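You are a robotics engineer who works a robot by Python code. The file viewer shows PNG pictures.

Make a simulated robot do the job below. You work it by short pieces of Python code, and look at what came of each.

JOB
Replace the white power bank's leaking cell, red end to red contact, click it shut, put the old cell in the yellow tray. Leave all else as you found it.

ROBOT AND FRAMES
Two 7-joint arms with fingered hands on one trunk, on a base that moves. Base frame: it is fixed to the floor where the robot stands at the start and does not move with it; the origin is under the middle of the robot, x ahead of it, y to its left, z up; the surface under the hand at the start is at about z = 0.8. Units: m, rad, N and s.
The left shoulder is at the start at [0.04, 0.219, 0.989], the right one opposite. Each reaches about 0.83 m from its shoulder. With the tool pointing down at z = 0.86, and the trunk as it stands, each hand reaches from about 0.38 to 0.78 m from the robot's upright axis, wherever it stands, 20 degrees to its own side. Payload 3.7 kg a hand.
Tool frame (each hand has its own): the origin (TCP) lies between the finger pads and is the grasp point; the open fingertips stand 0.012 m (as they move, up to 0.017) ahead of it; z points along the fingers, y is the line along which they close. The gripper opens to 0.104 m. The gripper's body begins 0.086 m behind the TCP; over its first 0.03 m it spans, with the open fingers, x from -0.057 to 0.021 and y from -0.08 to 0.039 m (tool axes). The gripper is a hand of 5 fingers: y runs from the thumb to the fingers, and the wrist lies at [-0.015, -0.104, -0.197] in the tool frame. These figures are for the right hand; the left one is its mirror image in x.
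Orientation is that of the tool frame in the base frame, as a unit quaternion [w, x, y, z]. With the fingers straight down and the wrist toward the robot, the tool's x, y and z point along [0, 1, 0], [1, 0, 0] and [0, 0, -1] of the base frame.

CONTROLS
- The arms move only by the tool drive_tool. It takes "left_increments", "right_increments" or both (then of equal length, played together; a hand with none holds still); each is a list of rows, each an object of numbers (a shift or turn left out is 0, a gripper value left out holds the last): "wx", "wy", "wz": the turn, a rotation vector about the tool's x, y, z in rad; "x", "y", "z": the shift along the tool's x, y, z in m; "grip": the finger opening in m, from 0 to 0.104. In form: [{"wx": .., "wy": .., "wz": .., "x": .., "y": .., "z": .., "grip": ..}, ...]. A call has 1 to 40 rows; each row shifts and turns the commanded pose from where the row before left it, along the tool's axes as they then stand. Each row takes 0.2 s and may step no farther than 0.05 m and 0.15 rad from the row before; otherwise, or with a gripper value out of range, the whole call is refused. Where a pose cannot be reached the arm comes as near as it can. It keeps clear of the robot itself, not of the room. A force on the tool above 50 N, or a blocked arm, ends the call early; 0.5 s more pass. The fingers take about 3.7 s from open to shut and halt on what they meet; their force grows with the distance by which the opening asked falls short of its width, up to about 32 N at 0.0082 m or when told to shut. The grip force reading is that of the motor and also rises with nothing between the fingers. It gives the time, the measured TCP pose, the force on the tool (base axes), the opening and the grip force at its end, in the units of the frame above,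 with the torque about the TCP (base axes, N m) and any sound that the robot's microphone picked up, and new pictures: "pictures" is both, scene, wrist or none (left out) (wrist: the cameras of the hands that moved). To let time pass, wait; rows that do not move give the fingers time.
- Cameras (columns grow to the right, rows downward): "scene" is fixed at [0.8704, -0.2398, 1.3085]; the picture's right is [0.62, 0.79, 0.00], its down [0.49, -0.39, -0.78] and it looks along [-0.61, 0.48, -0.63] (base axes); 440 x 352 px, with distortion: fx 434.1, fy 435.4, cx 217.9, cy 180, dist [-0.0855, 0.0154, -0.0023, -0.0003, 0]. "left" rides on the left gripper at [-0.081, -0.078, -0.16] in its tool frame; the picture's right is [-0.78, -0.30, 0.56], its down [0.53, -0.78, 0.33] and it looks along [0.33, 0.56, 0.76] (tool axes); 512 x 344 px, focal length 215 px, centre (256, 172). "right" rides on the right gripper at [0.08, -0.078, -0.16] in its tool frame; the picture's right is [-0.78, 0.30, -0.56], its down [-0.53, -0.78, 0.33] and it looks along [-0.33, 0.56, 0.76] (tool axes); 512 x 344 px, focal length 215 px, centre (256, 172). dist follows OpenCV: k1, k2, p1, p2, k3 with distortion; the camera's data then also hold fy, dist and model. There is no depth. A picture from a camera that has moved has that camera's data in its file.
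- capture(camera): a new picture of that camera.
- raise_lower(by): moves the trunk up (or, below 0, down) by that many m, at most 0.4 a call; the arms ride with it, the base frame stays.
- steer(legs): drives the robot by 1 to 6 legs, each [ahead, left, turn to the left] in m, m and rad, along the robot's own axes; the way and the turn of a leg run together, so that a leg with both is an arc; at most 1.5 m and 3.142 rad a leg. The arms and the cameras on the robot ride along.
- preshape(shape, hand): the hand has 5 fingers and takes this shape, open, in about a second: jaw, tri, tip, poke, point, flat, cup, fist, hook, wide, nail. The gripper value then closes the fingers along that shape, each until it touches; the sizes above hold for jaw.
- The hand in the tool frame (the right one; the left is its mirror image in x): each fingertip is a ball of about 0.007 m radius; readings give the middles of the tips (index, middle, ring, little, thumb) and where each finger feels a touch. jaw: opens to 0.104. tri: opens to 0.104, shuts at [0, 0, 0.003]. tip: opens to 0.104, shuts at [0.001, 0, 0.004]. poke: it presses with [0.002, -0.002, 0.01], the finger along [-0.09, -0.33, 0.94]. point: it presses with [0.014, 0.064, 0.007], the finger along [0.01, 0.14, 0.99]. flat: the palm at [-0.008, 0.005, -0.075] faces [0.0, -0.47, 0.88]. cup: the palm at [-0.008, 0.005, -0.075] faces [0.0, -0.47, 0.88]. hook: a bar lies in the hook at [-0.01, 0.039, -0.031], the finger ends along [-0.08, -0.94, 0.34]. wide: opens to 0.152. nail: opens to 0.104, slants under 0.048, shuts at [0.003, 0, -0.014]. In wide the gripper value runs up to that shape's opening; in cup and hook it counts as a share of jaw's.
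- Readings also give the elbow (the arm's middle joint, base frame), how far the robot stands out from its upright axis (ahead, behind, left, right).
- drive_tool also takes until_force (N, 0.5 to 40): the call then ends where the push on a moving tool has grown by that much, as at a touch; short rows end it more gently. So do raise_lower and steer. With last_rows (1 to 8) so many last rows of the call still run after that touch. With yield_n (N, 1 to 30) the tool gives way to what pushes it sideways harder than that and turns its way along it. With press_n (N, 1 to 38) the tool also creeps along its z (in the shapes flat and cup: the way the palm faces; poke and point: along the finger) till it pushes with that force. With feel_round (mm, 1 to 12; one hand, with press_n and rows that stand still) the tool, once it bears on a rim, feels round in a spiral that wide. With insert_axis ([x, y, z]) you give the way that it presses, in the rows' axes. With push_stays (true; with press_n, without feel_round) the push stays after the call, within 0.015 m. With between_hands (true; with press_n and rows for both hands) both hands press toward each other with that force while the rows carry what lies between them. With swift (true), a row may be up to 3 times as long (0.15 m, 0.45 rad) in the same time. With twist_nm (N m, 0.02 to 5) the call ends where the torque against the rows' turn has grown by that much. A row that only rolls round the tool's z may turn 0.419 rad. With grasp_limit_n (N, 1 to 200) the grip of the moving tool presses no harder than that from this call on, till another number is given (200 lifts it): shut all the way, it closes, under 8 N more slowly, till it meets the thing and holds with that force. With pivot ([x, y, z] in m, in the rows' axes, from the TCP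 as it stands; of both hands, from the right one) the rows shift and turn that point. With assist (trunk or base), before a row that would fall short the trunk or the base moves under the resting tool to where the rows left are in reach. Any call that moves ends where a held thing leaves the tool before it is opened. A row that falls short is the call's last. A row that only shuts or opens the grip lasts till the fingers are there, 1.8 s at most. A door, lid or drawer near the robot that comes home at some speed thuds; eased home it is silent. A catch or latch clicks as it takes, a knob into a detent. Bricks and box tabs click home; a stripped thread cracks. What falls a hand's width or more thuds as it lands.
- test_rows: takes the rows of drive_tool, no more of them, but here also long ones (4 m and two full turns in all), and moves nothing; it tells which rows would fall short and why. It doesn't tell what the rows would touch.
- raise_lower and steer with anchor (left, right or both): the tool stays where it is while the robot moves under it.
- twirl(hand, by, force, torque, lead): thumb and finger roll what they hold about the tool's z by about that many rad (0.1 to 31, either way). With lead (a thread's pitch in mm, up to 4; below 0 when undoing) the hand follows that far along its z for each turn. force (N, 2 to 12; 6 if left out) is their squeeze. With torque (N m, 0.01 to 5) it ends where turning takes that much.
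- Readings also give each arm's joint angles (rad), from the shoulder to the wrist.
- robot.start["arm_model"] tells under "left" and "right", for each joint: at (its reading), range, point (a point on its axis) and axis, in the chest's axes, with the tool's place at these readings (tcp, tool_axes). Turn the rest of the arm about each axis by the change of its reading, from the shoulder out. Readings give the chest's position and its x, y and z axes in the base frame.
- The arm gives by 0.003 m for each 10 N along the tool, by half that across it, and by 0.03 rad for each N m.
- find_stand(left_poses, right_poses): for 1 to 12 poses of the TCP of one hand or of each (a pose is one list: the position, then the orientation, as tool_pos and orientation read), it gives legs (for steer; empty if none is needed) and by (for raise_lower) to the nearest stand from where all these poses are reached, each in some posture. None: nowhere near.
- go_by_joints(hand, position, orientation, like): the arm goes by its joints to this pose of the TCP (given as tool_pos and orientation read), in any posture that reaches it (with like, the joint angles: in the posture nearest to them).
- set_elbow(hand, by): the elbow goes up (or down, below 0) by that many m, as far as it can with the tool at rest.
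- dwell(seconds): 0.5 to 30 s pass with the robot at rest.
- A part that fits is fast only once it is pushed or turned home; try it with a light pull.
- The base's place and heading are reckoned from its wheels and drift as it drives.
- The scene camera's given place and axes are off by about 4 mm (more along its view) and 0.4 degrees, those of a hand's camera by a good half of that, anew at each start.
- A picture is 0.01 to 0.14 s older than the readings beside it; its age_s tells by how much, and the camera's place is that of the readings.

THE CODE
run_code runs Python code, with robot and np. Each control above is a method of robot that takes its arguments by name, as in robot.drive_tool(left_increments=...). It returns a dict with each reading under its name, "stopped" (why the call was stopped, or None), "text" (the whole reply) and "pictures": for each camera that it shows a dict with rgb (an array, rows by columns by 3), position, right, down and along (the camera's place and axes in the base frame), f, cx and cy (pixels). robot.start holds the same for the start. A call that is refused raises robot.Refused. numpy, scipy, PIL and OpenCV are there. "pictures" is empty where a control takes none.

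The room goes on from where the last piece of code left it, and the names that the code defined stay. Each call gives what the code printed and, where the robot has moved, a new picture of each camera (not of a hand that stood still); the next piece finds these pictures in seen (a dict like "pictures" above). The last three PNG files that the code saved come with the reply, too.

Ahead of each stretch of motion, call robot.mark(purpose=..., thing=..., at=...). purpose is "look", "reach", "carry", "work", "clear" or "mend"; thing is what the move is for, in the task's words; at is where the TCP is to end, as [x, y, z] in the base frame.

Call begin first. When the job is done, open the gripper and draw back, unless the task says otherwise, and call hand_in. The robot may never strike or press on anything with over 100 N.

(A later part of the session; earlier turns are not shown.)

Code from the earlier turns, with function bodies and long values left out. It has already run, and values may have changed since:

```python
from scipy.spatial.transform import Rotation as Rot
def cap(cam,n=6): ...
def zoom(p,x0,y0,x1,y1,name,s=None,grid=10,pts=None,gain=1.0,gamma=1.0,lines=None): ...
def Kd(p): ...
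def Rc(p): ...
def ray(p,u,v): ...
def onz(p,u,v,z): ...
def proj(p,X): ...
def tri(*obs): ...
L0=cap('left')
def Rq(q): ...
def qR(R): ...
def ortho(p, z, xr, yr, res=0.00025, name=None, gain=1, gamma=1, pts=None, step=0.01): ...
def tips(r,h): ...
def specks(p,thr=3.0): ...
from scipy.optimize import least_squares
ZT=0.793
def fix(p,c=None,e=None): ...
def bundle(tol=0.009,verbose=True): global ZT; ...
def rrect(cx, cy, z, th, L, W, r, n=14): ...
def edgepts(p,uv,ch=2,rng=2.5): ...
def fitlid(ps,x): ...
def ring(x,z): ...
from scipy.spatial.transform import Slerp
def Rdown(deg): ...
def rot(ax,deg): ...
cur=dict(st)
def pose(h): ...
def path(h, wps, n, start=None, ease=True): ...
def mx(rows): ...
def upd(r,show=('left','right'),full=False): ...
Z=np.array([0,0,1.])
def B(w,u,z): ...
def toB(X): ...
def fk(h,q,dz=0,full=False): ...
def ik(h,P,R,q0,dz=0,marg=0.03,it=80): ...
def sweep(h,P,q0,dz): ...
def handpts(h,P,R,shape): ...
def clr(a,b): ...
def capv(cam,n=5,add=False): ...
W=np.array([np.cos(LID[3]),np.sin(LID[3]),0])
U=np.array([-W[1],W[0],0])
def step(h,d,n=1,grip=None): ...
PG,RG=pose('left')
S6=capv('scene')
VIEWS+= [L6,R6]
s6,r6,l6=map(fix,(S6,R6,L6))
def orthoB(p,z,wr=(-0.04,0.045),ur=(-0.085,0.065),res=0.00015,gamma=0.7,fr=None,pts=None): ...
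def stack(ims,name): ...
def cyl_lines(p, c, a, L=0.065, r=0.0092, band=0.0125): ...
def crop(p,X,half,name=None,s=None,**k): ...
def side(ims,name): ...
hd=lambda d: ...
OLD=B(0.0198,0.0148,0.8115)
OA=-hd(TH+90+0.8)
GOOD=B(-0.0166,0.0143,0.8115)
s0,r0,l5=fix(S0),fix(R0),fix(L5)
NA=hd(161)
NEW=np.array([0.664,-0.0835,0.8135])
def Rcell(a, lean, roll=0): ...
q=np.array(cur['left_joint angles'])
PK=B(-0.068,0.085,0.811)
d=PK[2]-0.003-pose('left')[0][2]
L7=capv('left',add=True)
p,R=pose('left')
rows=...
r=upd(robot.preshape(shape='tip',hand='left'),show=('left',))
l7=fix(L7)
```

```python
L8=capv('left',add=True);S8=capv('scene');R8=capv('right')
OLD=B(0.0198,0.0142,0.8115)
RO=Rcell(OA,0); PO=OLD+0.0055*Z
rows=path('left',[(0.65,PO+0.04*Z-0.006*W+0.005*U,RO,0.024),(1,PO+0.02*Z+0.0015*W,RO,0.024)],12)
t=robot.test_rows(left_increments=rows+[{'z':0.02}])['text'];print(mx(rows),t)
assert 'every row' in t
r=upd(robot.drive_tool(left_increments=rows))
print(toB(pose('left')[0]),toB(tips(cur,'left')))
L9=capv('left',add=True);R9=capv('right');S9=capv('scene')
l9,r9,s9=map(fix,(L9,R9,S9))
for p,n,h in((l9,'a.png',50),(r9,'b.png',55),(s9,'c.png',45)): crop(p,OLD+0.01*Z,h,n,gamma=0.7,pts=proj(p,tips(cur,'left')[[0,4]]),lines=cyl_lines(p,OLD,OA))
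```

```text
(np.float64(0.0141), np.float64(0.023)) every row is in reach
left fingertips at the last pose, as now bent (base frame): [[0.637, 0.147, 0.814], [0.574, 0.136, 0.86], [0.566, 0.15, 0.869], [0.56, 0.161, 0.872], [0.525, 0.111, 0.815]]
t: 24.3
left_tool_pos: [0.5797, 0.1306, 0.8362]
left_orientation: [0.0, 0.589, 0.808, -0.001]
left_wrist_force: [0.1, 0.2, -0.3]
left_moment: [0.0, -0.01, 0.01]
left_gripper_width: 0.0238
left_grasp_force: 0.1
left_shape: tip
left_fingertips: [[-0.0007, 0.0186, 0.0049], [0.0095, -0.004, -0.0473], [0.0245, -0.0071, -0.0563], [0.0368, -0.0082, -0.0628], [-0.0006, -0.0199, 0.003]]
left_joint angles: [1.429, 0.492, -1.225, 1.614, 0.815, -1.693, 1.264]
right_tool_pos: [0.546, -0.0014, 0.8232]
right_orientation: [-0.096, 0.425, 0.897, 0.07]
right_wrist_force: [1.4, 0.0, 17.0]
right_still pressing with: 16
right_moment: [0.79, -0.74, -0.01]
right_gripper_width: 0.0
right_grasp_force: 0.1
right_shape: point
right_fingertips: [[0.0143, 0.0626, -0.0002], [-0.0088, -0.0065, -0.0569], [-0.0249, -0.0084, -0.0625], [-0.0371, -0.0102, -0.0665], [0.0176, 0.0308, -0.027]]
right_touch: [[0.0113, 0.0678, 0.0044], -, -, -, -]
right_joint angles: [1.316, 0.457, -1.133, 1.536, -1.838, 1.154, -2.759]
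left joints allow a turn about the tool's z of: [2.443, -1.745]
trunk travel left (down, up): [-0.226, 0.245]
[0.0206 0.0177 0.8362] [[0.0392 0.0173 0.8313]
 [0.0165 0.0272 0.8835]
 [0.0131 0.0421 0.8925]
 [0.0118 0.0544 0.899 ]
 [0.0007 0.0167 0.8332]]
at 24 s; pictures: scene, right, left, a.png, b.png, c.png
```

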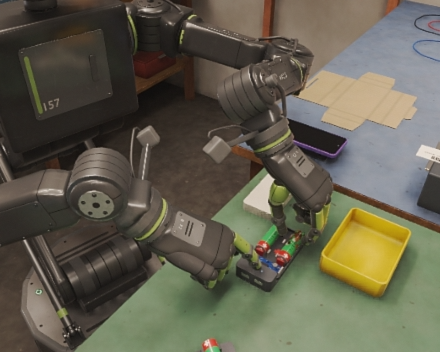

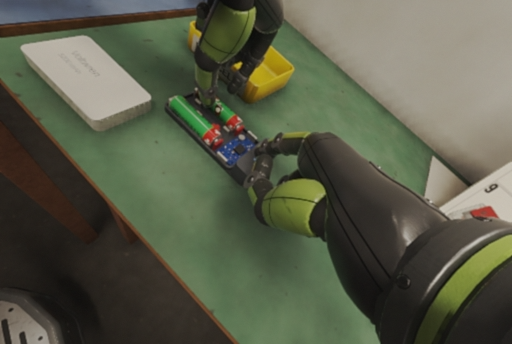

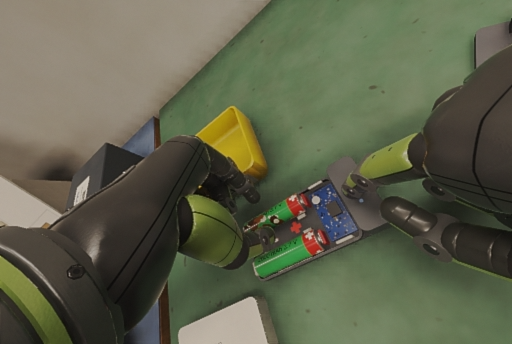

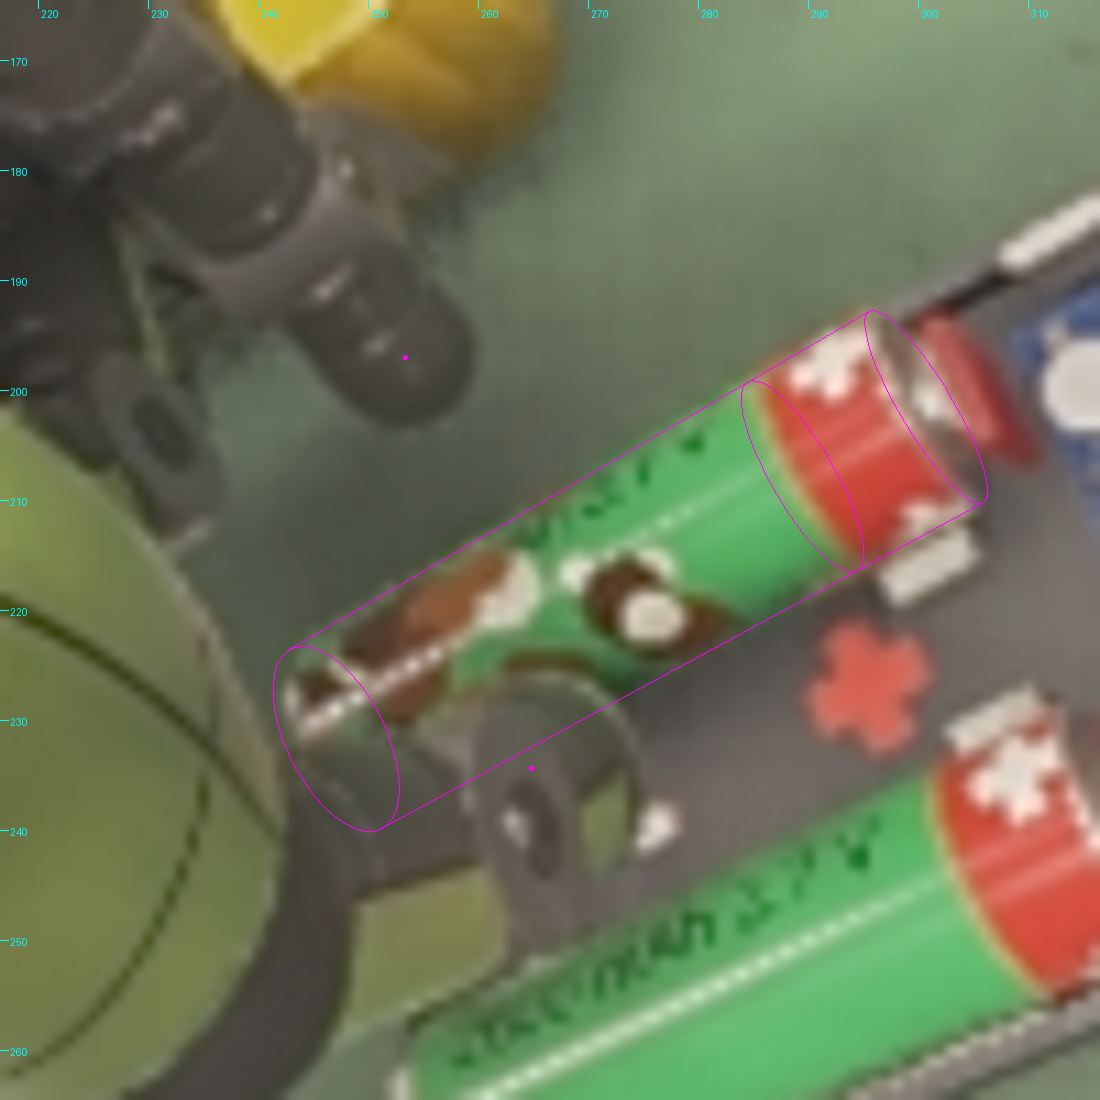

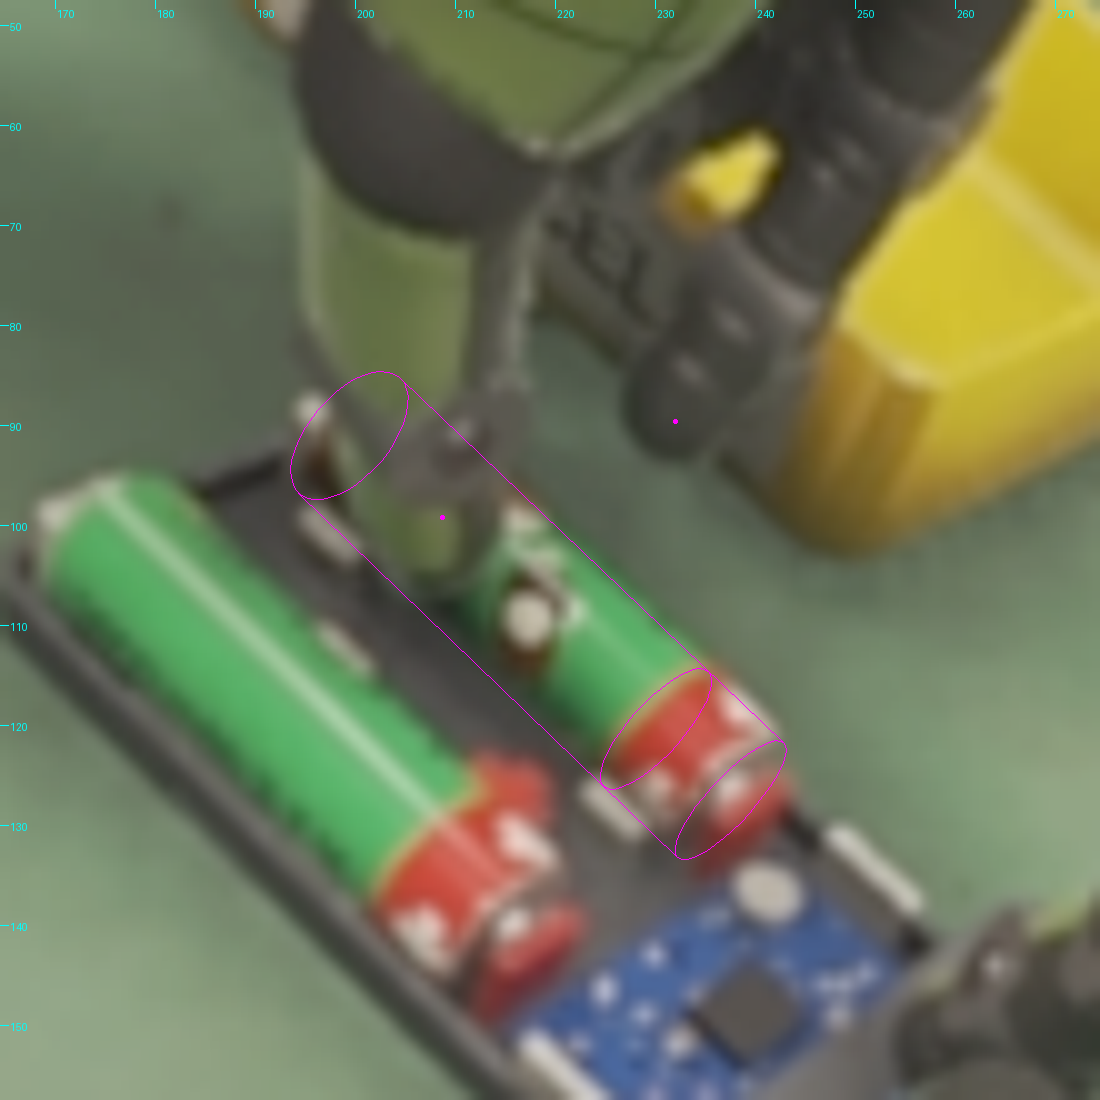

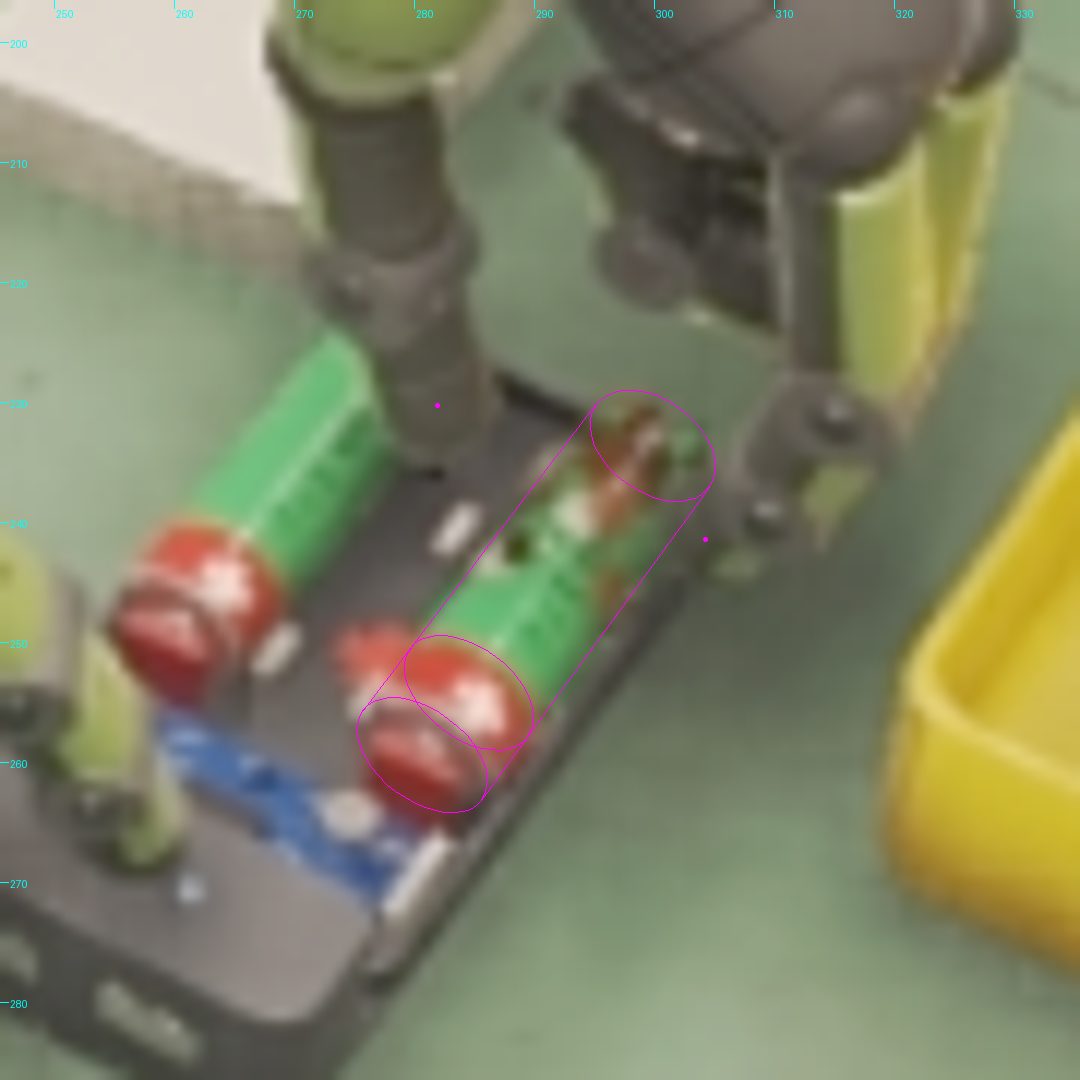

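```python
PO=B(0.0218,0.0147,0.817)
p,R=pose('left')
r=upd(robot.drive_tool(left_increments=path('left',[(0.4,PO+0.011*Z,RO,None),(1,PO,RO,None)],5,ease=False),until_force=4),show=('left',))
print(toB(pose('left')[0]),toB(tips(cur,'left'))[[0,4]])
L10=capv('left',3);R10=capv('right',3)
for p,n,h in((fix(L10),'a.png',50),(fix(R10),'b.png',45)): crop(p,OLD,h,n,gamma=0.7,pts=proj(p,tips(cur,'left')[[0,4]]))
```

```text
t: 25.8
left_tool_pos: [0.5817, 0.127, 0.8162]
left_orientation: [0.0, 0.589, 0.808, -0.001]
left_wrist_force: [-0.7, 0.0, 0.1]
left_moment: [-0.03, 0.03, 0.0]
left_gripper_width: 0.0238
left_grasp_force: 0.1
left_shape: tip
left_fingertips: [[-0.0007, 0.0186, 0.0049], [0.0095, -0.004, -0.0473], [0.0245, -0.0071, -0.0563], [0.0368, -0.0082, -0.0628], [-0.0006, -0.0199, 0.003]]
left_joint angles: [1.395, 0.482, -1.241, 1.606, 0.784, -1.665, 1.278]
left joints allow a turn about the tool's z of: [2.443, -1.745]
trunk travel left (down, up): [-0.226, 0.245]
[0.0214 0.0137 0.8162] [[0.04   0.0133 0.8113]
 [0.0015 0.0127 0.8132]]
at 26 s; pictures: scene, right, left, a.png, b.png
```

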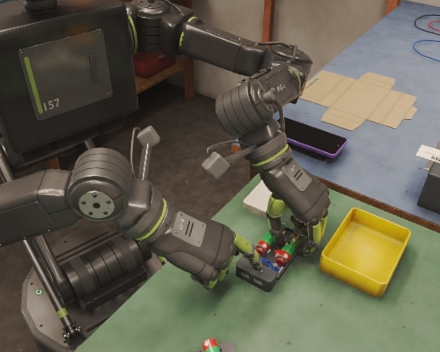

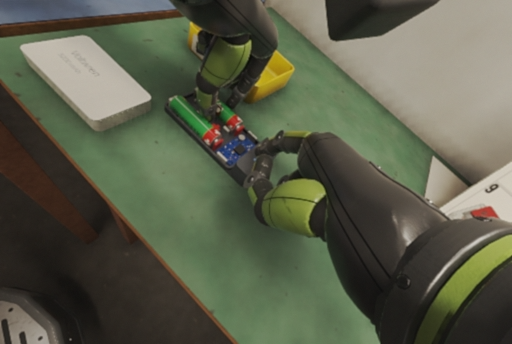

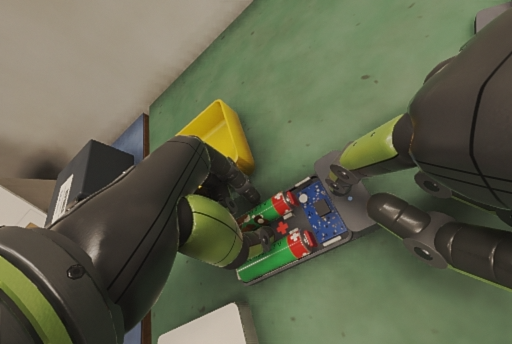

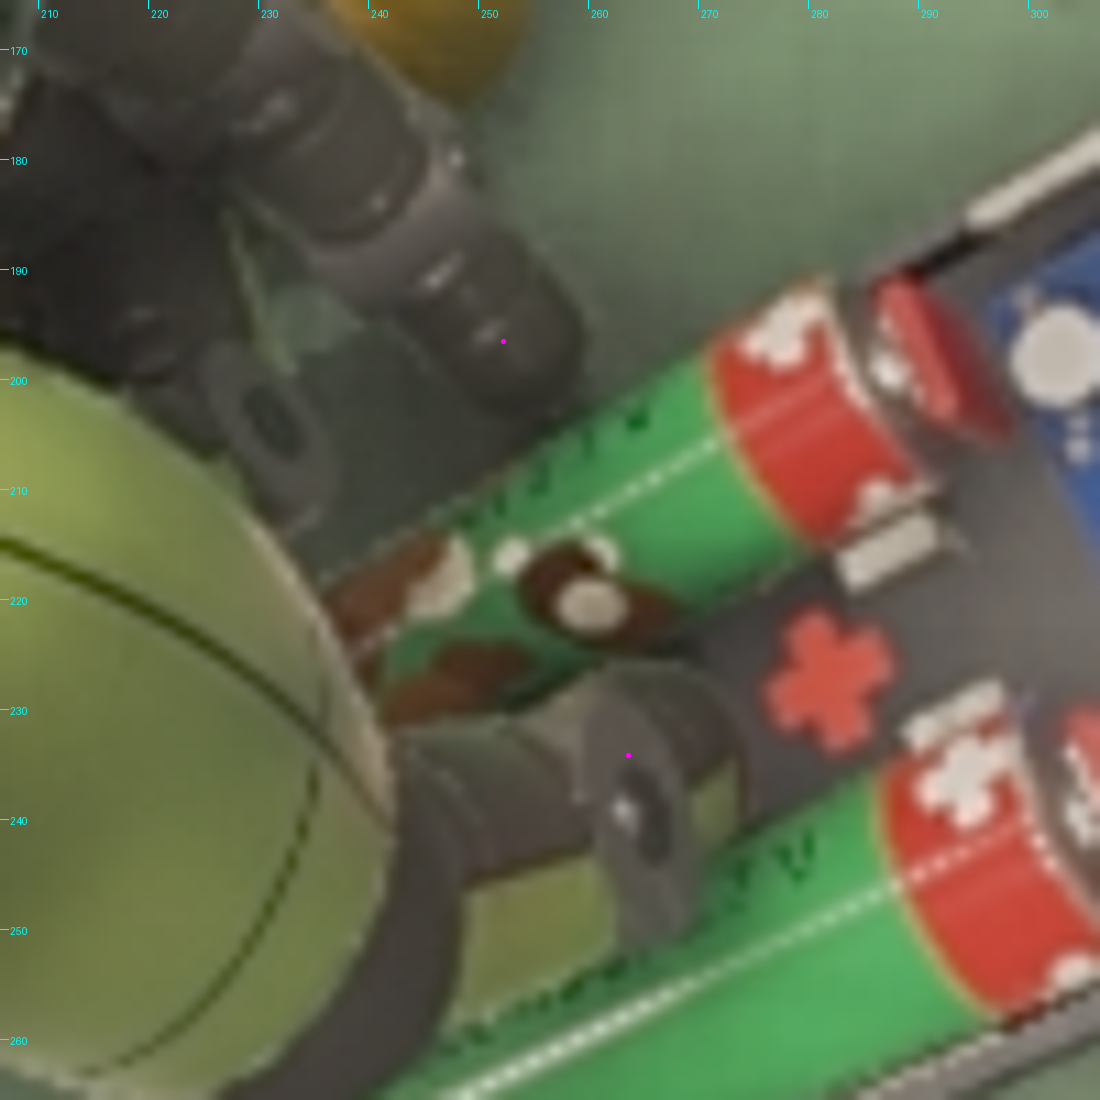

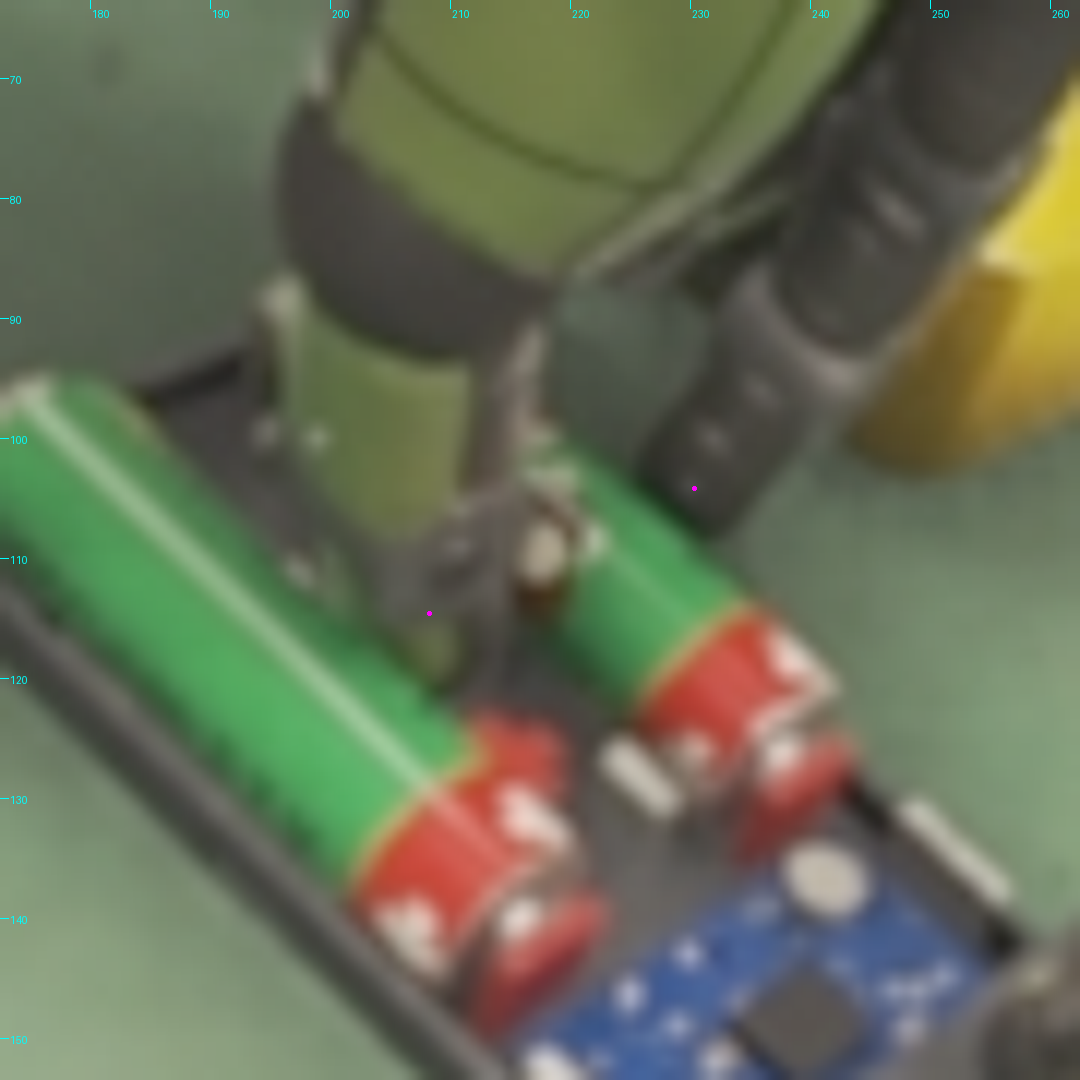

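```python
r=upd(robot.drive_tool(left_increments=step('left',-0.0008*W+0.001*U+0.0003*Z,1,0.017)+[{'grip':0.0}],grasp_limit_n=15),show=('left',))
PO1,RO1=pose('left')
print(toB(pose('left')[0]),toB(tips(cur,'left'))[[0,4]])
L11=capv('left',3);R11=capv('right',3)
for p,n,h in((fix(L11),'a.png',50),(fix(R11),'b.png',45)): crop(p,OLD,h,n,gamma=0.7,pts=proj(p,tips(cur,'left')[[0,4]]),s=8)
```

```text
t: 26.9
left_tool_pos: [0.5811, 0.1258, 0.8172]
left_orientation: [0.0, 0.589, 0.808, -0.001]
left_wrist_force: [-1.7, -1.5, 1.0]
left_moment: [0.03, -0.01, 0.03]
left_gripper_width: 0.0185
left_grasp_force: 15.2
left_shape: tip
left_fingertips: [[-0.0008, 0.013, 0.0033], [0.0089, -0.0044, -0.0537], [0.0261, -0.0065, -0.0621], [0.0362, -0.008, -0.0683], [-0.0009, -0.0145, 0.0018]]
left_touch: [[-0.0011, 0.0088, 0.0041], -, -, -, [-0.0006, -0.0091, 0.0045]]
left_joint angles: [1.395, 0.483, -1.239, 1.609, 0.784, -1.667, 1.279]
left joints allow a turn about the tool's z of: [2.443, -1.745]
trunk travel left (down, up): [-0.226, 0.245]
[0.0205 0.0127 0.8172] [[0.0335 0.0121 0.8139]
 [0.006  0.0115 0.8154]]
at 27 s; pictures: scene, left, a.png, b.png
```

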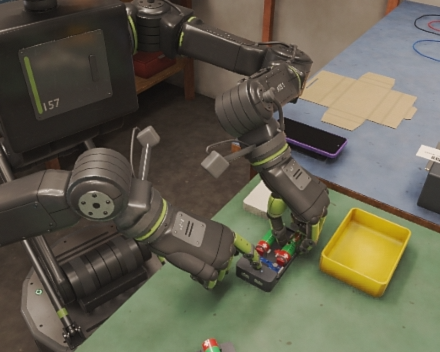

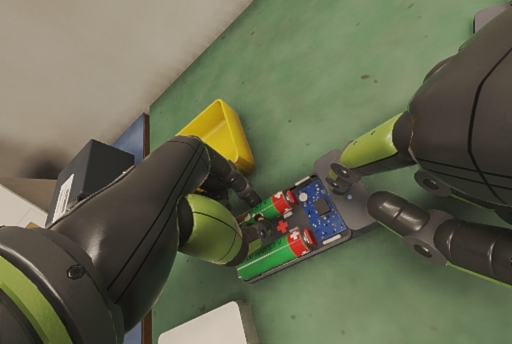

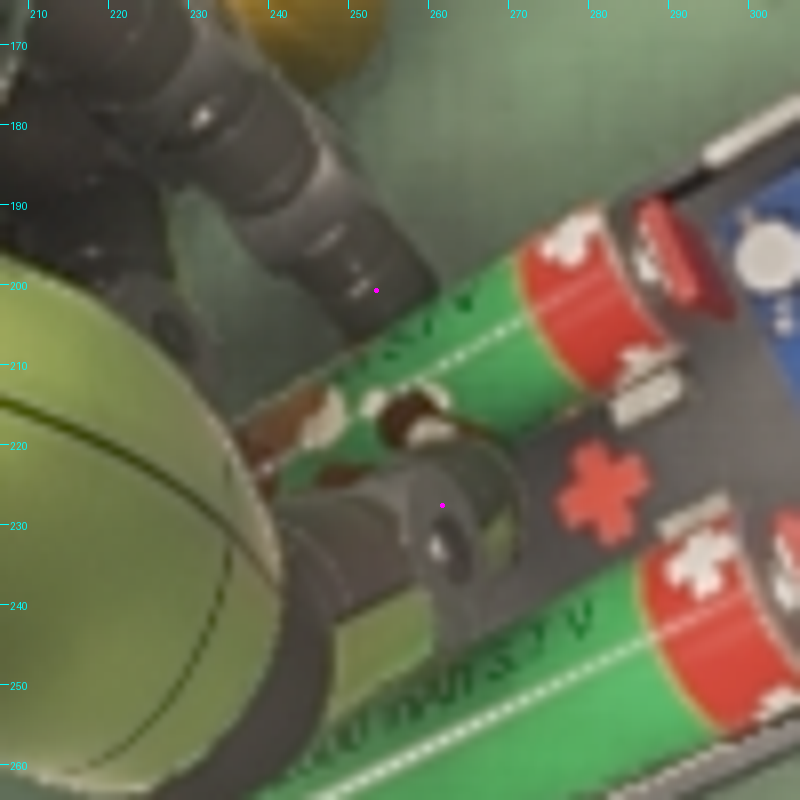

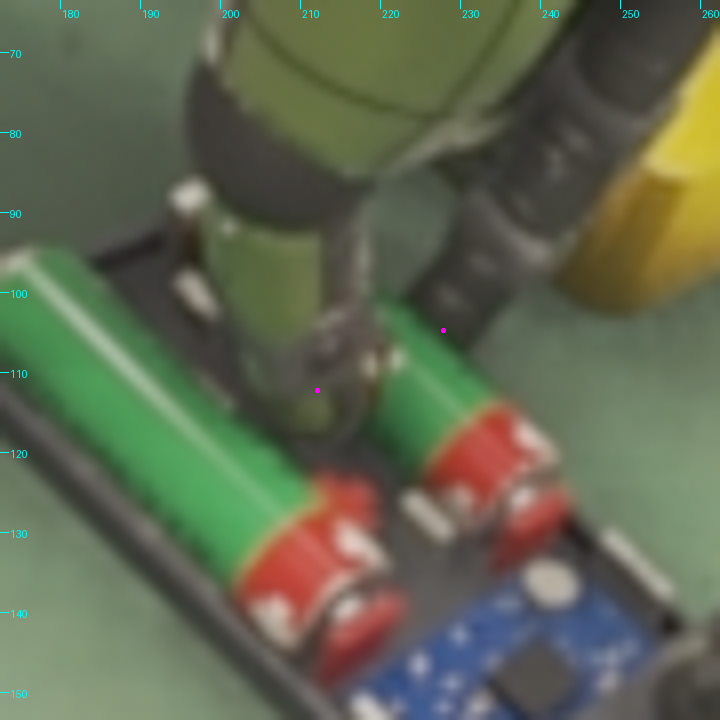

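```python
robot.mark(purpose='work',thing='leaking cell, pulled out of its clips',at=(PO1+0.012*Z).tolist())
r=upd(robot.drive_tool(left_increments=step('left',0.012*Z,7),until_force=12),show=('left',))
print(toB(pose('left')[0]),r['right_wrist_force'])
L12=capv('left',3);R12=capv('right',3);S12=capv('scene',3)
for p,n,h in((fix(L12),'a.png',60),(fix(R12),'b.png',60),(fix(S12),'c.png',50)): crop(p,OLD,h,n,gamma=0.7,s=7,lines=cyl_lines(p,GOOD,OA))
```

```text
t: 28.6
left_tool_pos: [0.5807, 0.1271, 0.8298]
left_orientation: [0.001, 0.591, 0.807, 0.0]
left_wrist_force: [0.3, -0.4, -0.4]
left_moment: [-0.03, 0.02, -0.01]
left_gripper_width: 0.0044
left_grasp_force: 0.0
left_shape: tip
left_fingertips: [[-0.0017, 0.0101, 0.0047], [0.0086, -0.0037, -0.0469], [0.0248, -0.0069, -0.0564], [0.0361, -0.0078, -0.0621], [-0.0006, -0.0121, 0.0032]]
left_joint angles: [1.41, 0.485, -1.225, 1.613, 0.799, -1.681, 1.264]
left joints allow a turn about the tool's z of: [2.443, -1.745]
trunk travel left (down, up): [-0.227, 0.245]
stopped in row 7 (left hand): the held thing left the tool; the commanded pose is now the measured one
[0.0205 0.0141 0.8298] [0.9, 0.7, 16.0]
at 29 s; pictures: scene, right, left, a.png, b.png, c.png
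```

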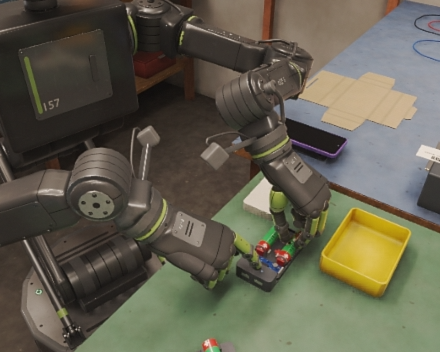

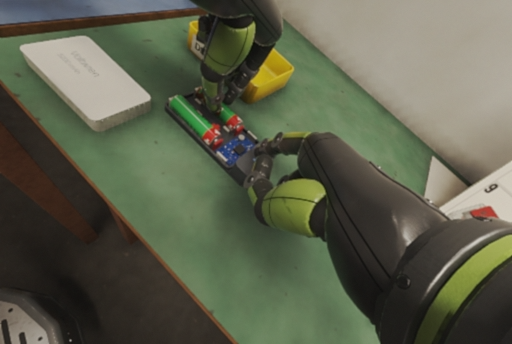

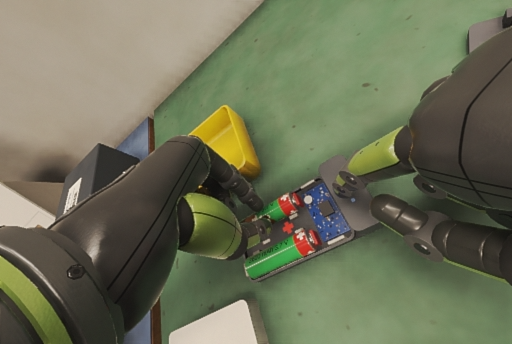

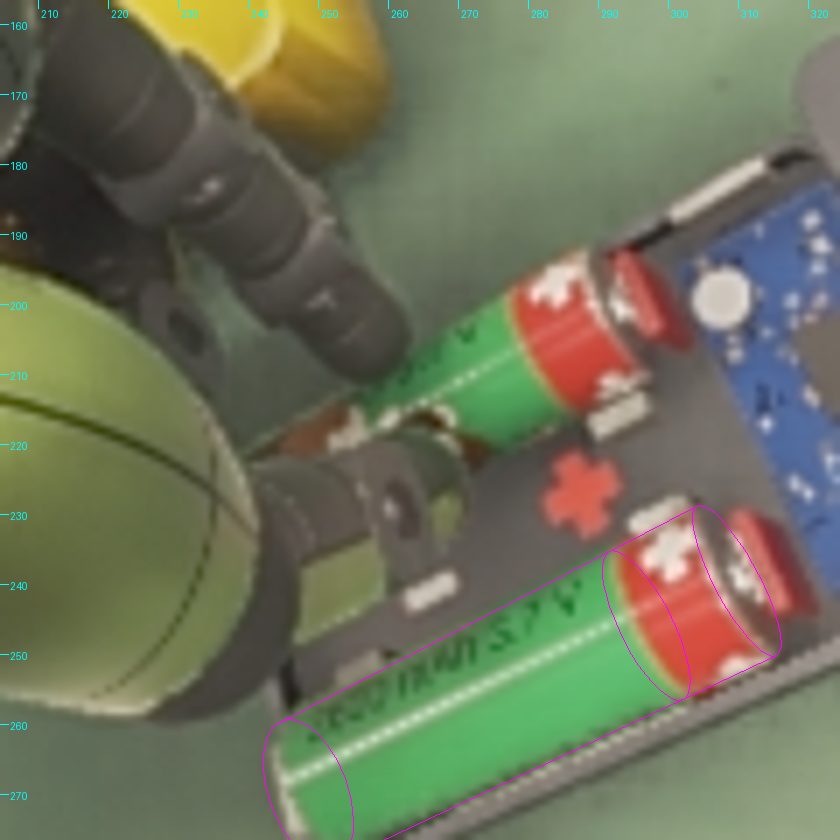

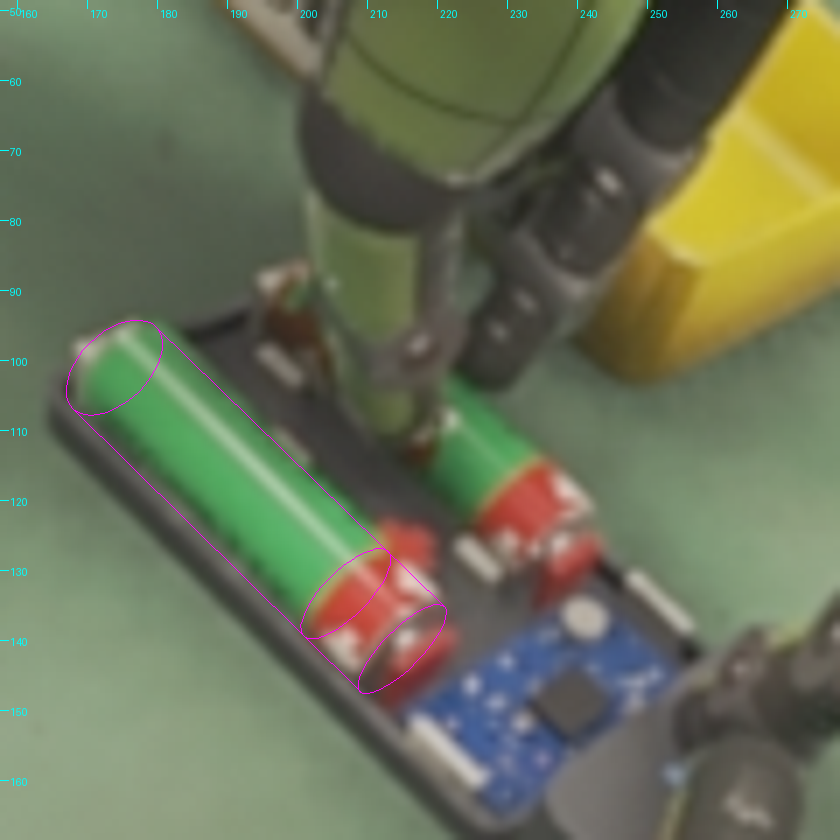

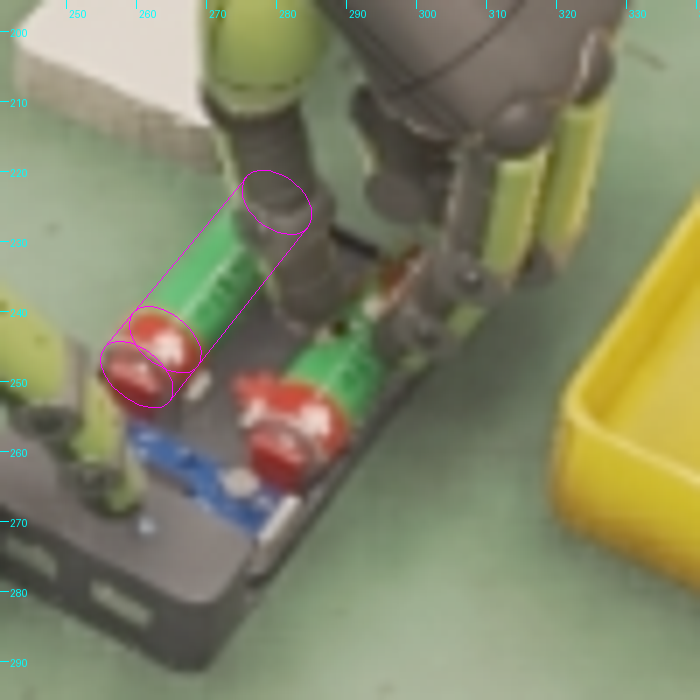

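```python
RO2=rot(U,-5)@RO; print(RO2[:,1]@Z)
PO=B(0.0218,0.0125,0.8135)
robot.mark(purpose='mend',thing='leaking cell, gripped again deeper',at=PO.tolist())
p,R=pose('left')
rows=path('left',[(1,PO+0.0155*Z,RO2,0.023)],3)+path('left',[(1,PO,RO2,None)],5,start=(PO+0.0155*Z,RO2),ease=False)
r=upd(robot.drive_tool(left_increments=rows,until_force=4),show=('left',))
print(toB(pose('left')[0]),toB(tips(cur,'left'))[[0,4]])
```

```text
0.08714724715528903
t: 30.9
left_tool_pos: [0.5851, 0.1255, 0.8169]
left_orientation: [0.027, 0.592, 0.805, 0.033]
left_wrist_force: [0.3, 0.1, 0.9]
left_moment: [-0.02, -0.02, -0.02]
left_gripper_width: 0.0221
left_grasp_force: 0.0
left_shape: tip
left_fingertips: [[0.0004, 0.0191, 0.0033], [0.0086, -0.0037, -0.0469], [0.0248, -0.0069, -0.0564], [0.0361, -0.0078, -0.0621], [0.0003, -0.0194, 0.0032]]
left_touch: [-, -, -, -, [-0.0016, -0.0281, 0.0023]]
left_joint angles: [1.377, 0.499, -1.258, 1.674, 0.693, -1.649, 1.318]
left joints allow a turn about the tool's z of: [2.618, -1.92]
trunk travel left (down, up): [-0.227, 0.245]
stopped in row 8 (left hand): the force on the tool changed by as much as was asked; the commanded pose now lies on the row's line, as far along as the tool got
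[0.0243 0.0113 0.8169] [[0.0436 0.0118 0.8152]
 [0.0052 0.0114 0.8121]]
at 31 s; pictures: scene, right, left
```

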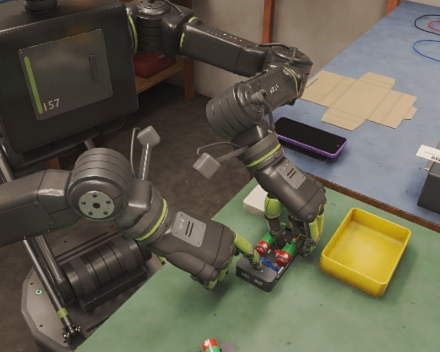

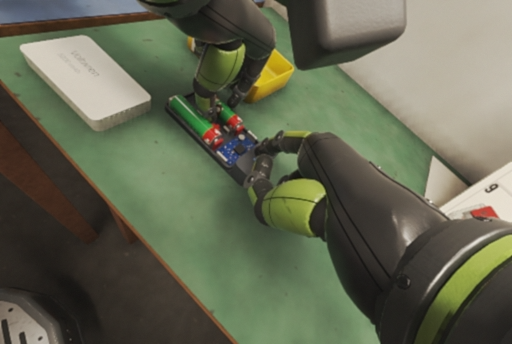

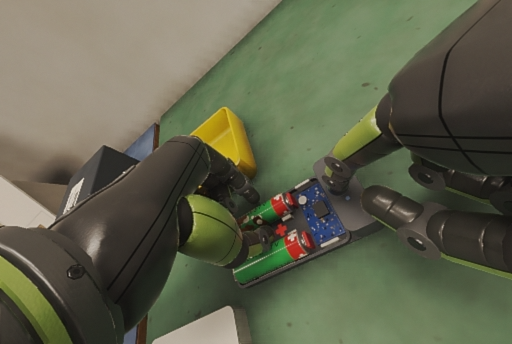

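```python
def locate(P,tol=0.006,verbose=True):
    # refine this view's pose on the table specks; gives the fixed picture
    sp=specks(P,3.0); e=np.zeros(6)
    for it in range(2):
        q=fix(P,e=e); M=[]
        for u,v,d in sp:
            X=onz(q,u,v,ZT); dd=np.linalg.norm(MAP[:,:2]-X[:2],axis=1)
            if dd.min()<(tol if it==0 else 0.003): M.append((MAP[dd.argmin()],(u,v)))
        X=np.array([m[0] for m in M]);uv=np.array([m[1] for m in M])
        def f(e):
            r=(proj(fix(P,e=e),X)-uv).ravel()/0.2
            return np.r_[np.sign(r)*np.sqrt(4*np.log1p(r**2/4)),e/np.r_[[.002]*3,[.005]*3]]
        s=least_squares(f,e,x_scale=0.001); e=s.x
    P['e']=e; q=fix(P); q0=fix(P,e=np.zeros(6))
    if P['cam']!='scene':
        p,R=pose(P['cam']); D=Rc(q).T@Rc(q0); P['tool']=(q['position']+D@(p-q0['position']),D@R); q['tool']=P['tool']
        if verbose: print(P['cam'],'n',len(M),'res',np.median(abs(s.fun[:-6]))*0.2,'true-read TCP (bank axes)',toB(P['tool'][0])-toB(p),'rot',Rot.from_matrix(D).as_rotvec())
    return q
def makemap():
    global MAP
    obs=[]
    for i,p in enumerate(VIEWS):
        q=fix(p)
        for u,v,d in p['sp']:
            X=onz(q,u,v,ZT); o,rr=ray(q,u,v); wgt=(abs(rr[2])*q['f']/np.linalg.norm(X-o))**2
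            if 0.40<X[0]<0.9 and -0.2<X[1]<0.31: obs.append((wgt,X))
    obs.sort(key=lambda o:-o[0]); cl=[]
    for o in obs:
        for c in cl:
            if np.linalg.norm(c[0][1]-o[1])<0.0012: c.append(o);break
        else: cl.append([o])
    MAP=np.array([np.average([k[1] for k in c],0,[k[0] for k in c]) for c in cl if len(c)>=2]); print(len(MAP))
bundle(0.005); makemap()
L13=capv('left',4);R13=capv('right',4); l13=locate(L13); r13=locate(R13)
for p,n,h in((l13,'a.png',50),(r13,'b.png',45)): crop(p,OLD,h,n,gamma=0.6,pts=proj(p,tips(cur,'left')[[0,4]]),lines=cyl_lines(p,GOOD,OA)+cyl_lines(p,OLD,OA))
```

```text
{'scene': array([-0.0032, -0.0018, -0.0059, -0.0001,  0.003 ,  0.0037]), 'left': array([ 0.0048, -0.0029,  0.0001,  0.0048, -0.0012,  0.0033]), 'right': array([ 0.0012, -0.0002, -0.002 , -0.0013,  0.0056,  0.0072])} ZT 0.7989891037987684 +- 0.0005804894643921438 57
[(19, 0.08), (17, 0.09), (21, 0.08), (29, 0.08), (29, 0.06), (32, 0.1), (20, 0.09), (16, 0.07), (30, 0.09), (25, 0.07)]
[[0.6, 0.3], [0.2, 0.7], [-0.0, -0.3], [-0.3, -0.3], [1.2, 1.1], [-0.9, -0.1], [-0.9, 0.5], [-0.5, 0.3], [-0.6, 0.5], [-0.4, 0.8], [-0.4, 1.0], [-1.7, -1.4], [-0.1, 0.1], [0.7, -0.8], [0.9, 0.6], [0.9, -2.5]]
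47
left n 24 res 0.09518545021112372 true-read TCP (bank axes) [0.0005 0.001  0.0006] rot [0.0009 0.0007 0.0009]
right n 19 res 0.06812037058760413 true-read TCP (bank axes) [-0.0005 -0.0001 -0.0003] rot [ 0.0002  0.001  -0.0014]
at 31 s; pictures: a.png, b.png
```

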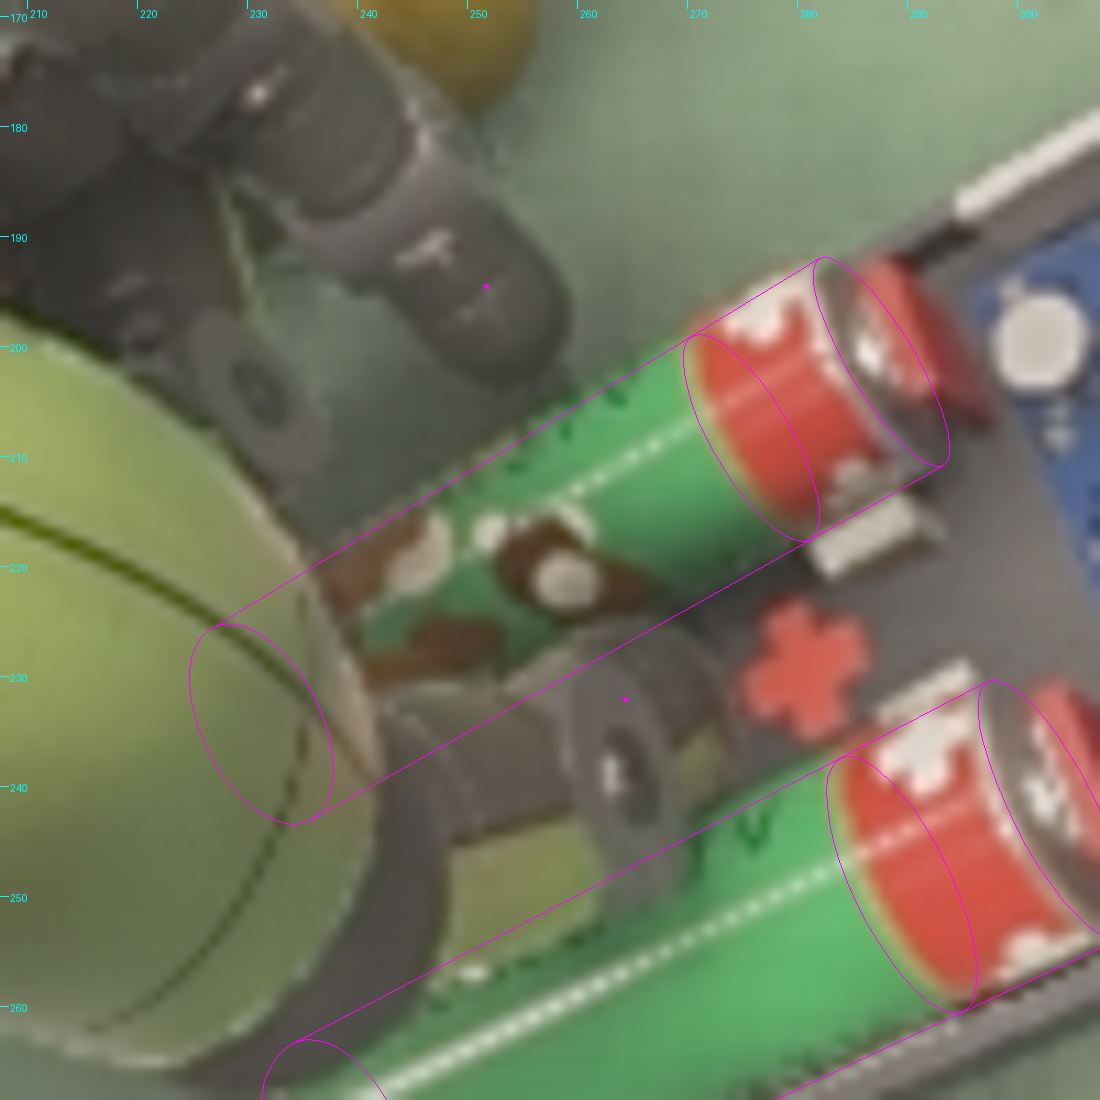

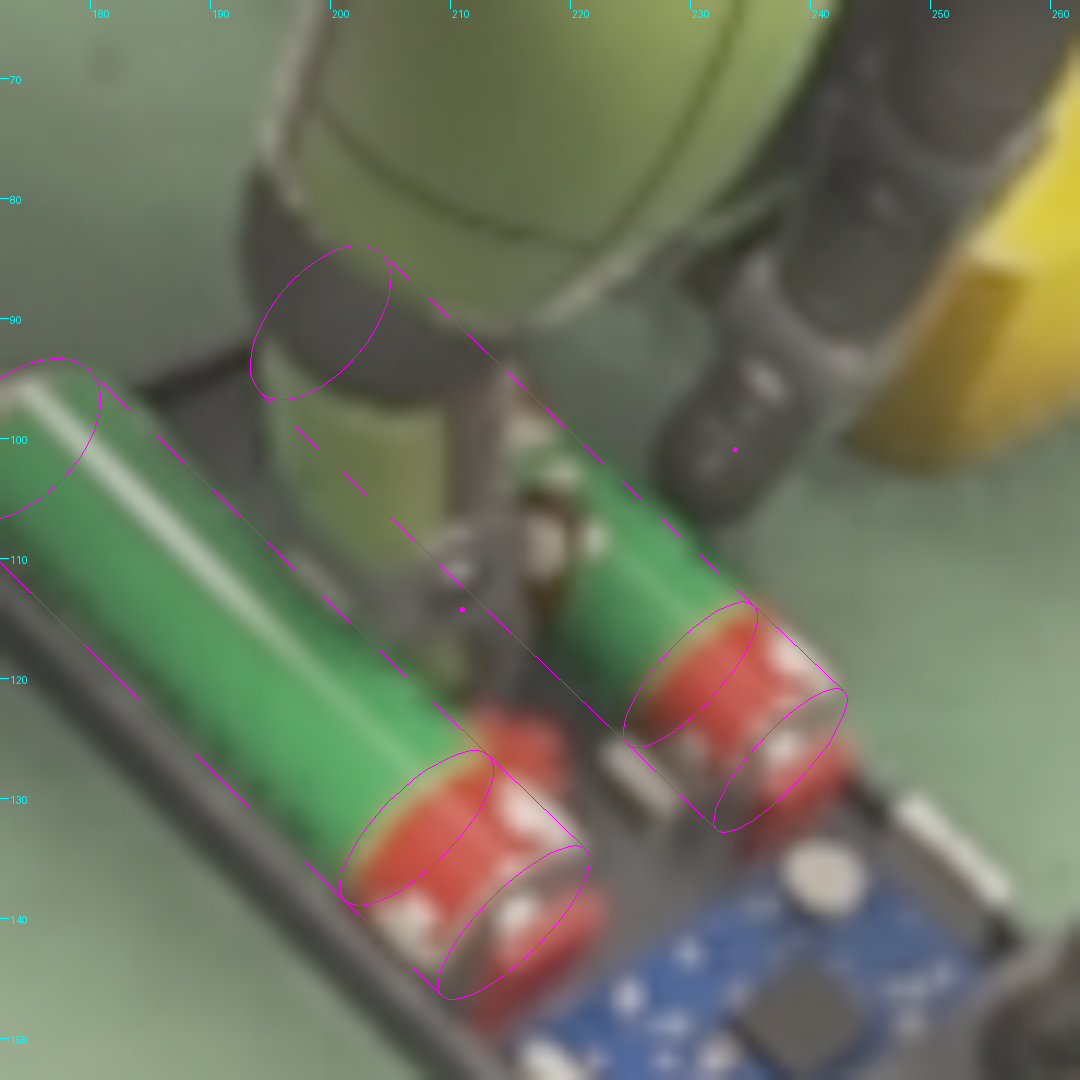

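```python
ax=(pose('left')[1].T@-Z).tolist()
r=upd(robot.drive_tool(left_increments=step('left',-0.0022*W,2,0.018)+[{}]*3,press_n=6,insert_axis=ax),show=('left',))
print(toB(pose('left')[0]),toB(tips(cur,'left'))[[0,4]])
```

```text
t: 32.4
left_tool_pos: [0.5801, 0.1233, 0.8143]
left_orientation: [0.028, 0.591, 0.806, 0.035]
left_wrist_force: [-0.4, 0.1, 6.6]
left_mean force: [0.56, 1.07, 5.91]
left_moment: [0.01, 0.04, 0.02]
left_gripper_width: 0.0193
left_grasp_force: 3.9
left_shape: tip
left_fingertips: [[-0.001, 0.0141, 0.0036], [0.0095, -0.0032, -0.0583], [0.0252, -0.0068, -0.0651], [0.0371, -0.0056, -0.0703], [-0.0002, -0.0141, 0.0018]]
left_touch: [[-0.0012, 0.011, 0.0041], -, -, -, [-0.0018, -0.0123, 0.0075]]
left_joint angles: [1.372, 0.497, -1.26, 1.684, 0.686, -1.656, 1.328]
left joints allow a turn about the tool's z of: [2.618, -1.92]
trunk travel left (down, up): [-0.227, 0.245]
[0.0188 0.0106 0.8143] [[0.0332 0.0098 0.812 ]
 [0.005  0.0102 0.8112]]
at 32 s; pictures: scene
```

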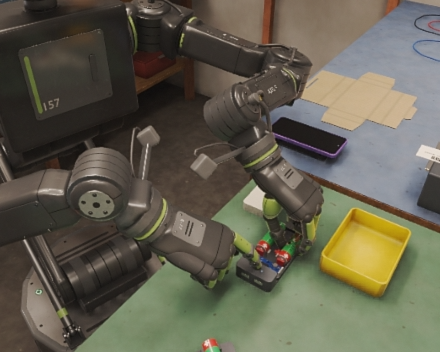

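```python
def brief(r,h='left'):
    cur.update(r)
    heard=[l for l in r['text'].split('\n') if l.startswith('heard')]
    print(r['t'],toB(pose(h)[0]),'F',r[h+'_wrist_force'],r.get(h+'_mean force'),'M',r[h+'_moment'],'w',r[h+'_gripper_width'],r[h+'_grasp_force'],'tips',toB(tips(cur,h))[[0,4]].round(4).tolist(),r['stopped'],heard)
    return heard
r=robot.drive_tool(left_increments=[{'grip':0.0}],grasp_limit_n=28); brief(r)
robot.mark(purpose='work',thing='leaking cell, pulled out of its clips',at=(pose('left')[0]+0.012*Z).tolist())
r=robot.drive_tool(left_increments=step('left',0.0055*Z,4),until_force=20); brief(r); print(r['right_wrist_force'],r.get('left_touch'))
R14=capv('right',3);S14=capv('scene',3)
for p,n,h in((fix(R14,e=R13['e']),'b.png',60),(fix(S14),'c.png',50)): crop(p,OLD,h,n,gamma=0.7,s=8,lines=cyl_lines(p,GOOD,OA)+cyl_lines(p,OLD,OA))
```

```text
33.2 [0.0188 0.0103 0.814 ] F [-0.2, 1.0, 6.0] [-0.08, 0.79, 6.26] M [-0.04, -0.03, -0.01] w 0.0167 27.7 tips [[0.0333, 0.0098, 0.812], [0.0065, 0.0102, 0.8106]] None []
34.5 [0.0187 0.0105 0.8144] F [0.2, 0.2, -1.5] None M [0.0, 0.02, -0.01] w 0.0163 27.7 tips [[0.0333, 0.01, 0.8124], [0.0065, 0.0105, 0.811]] None []
[0.7, -0.6, 16.6] [[-0.0009, 0.0094, 0.0026], None, None, None, [-0.0004, -0.0081, 0.0025]]
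at 34 s; pictures: scene, left, b.png, c.png
```

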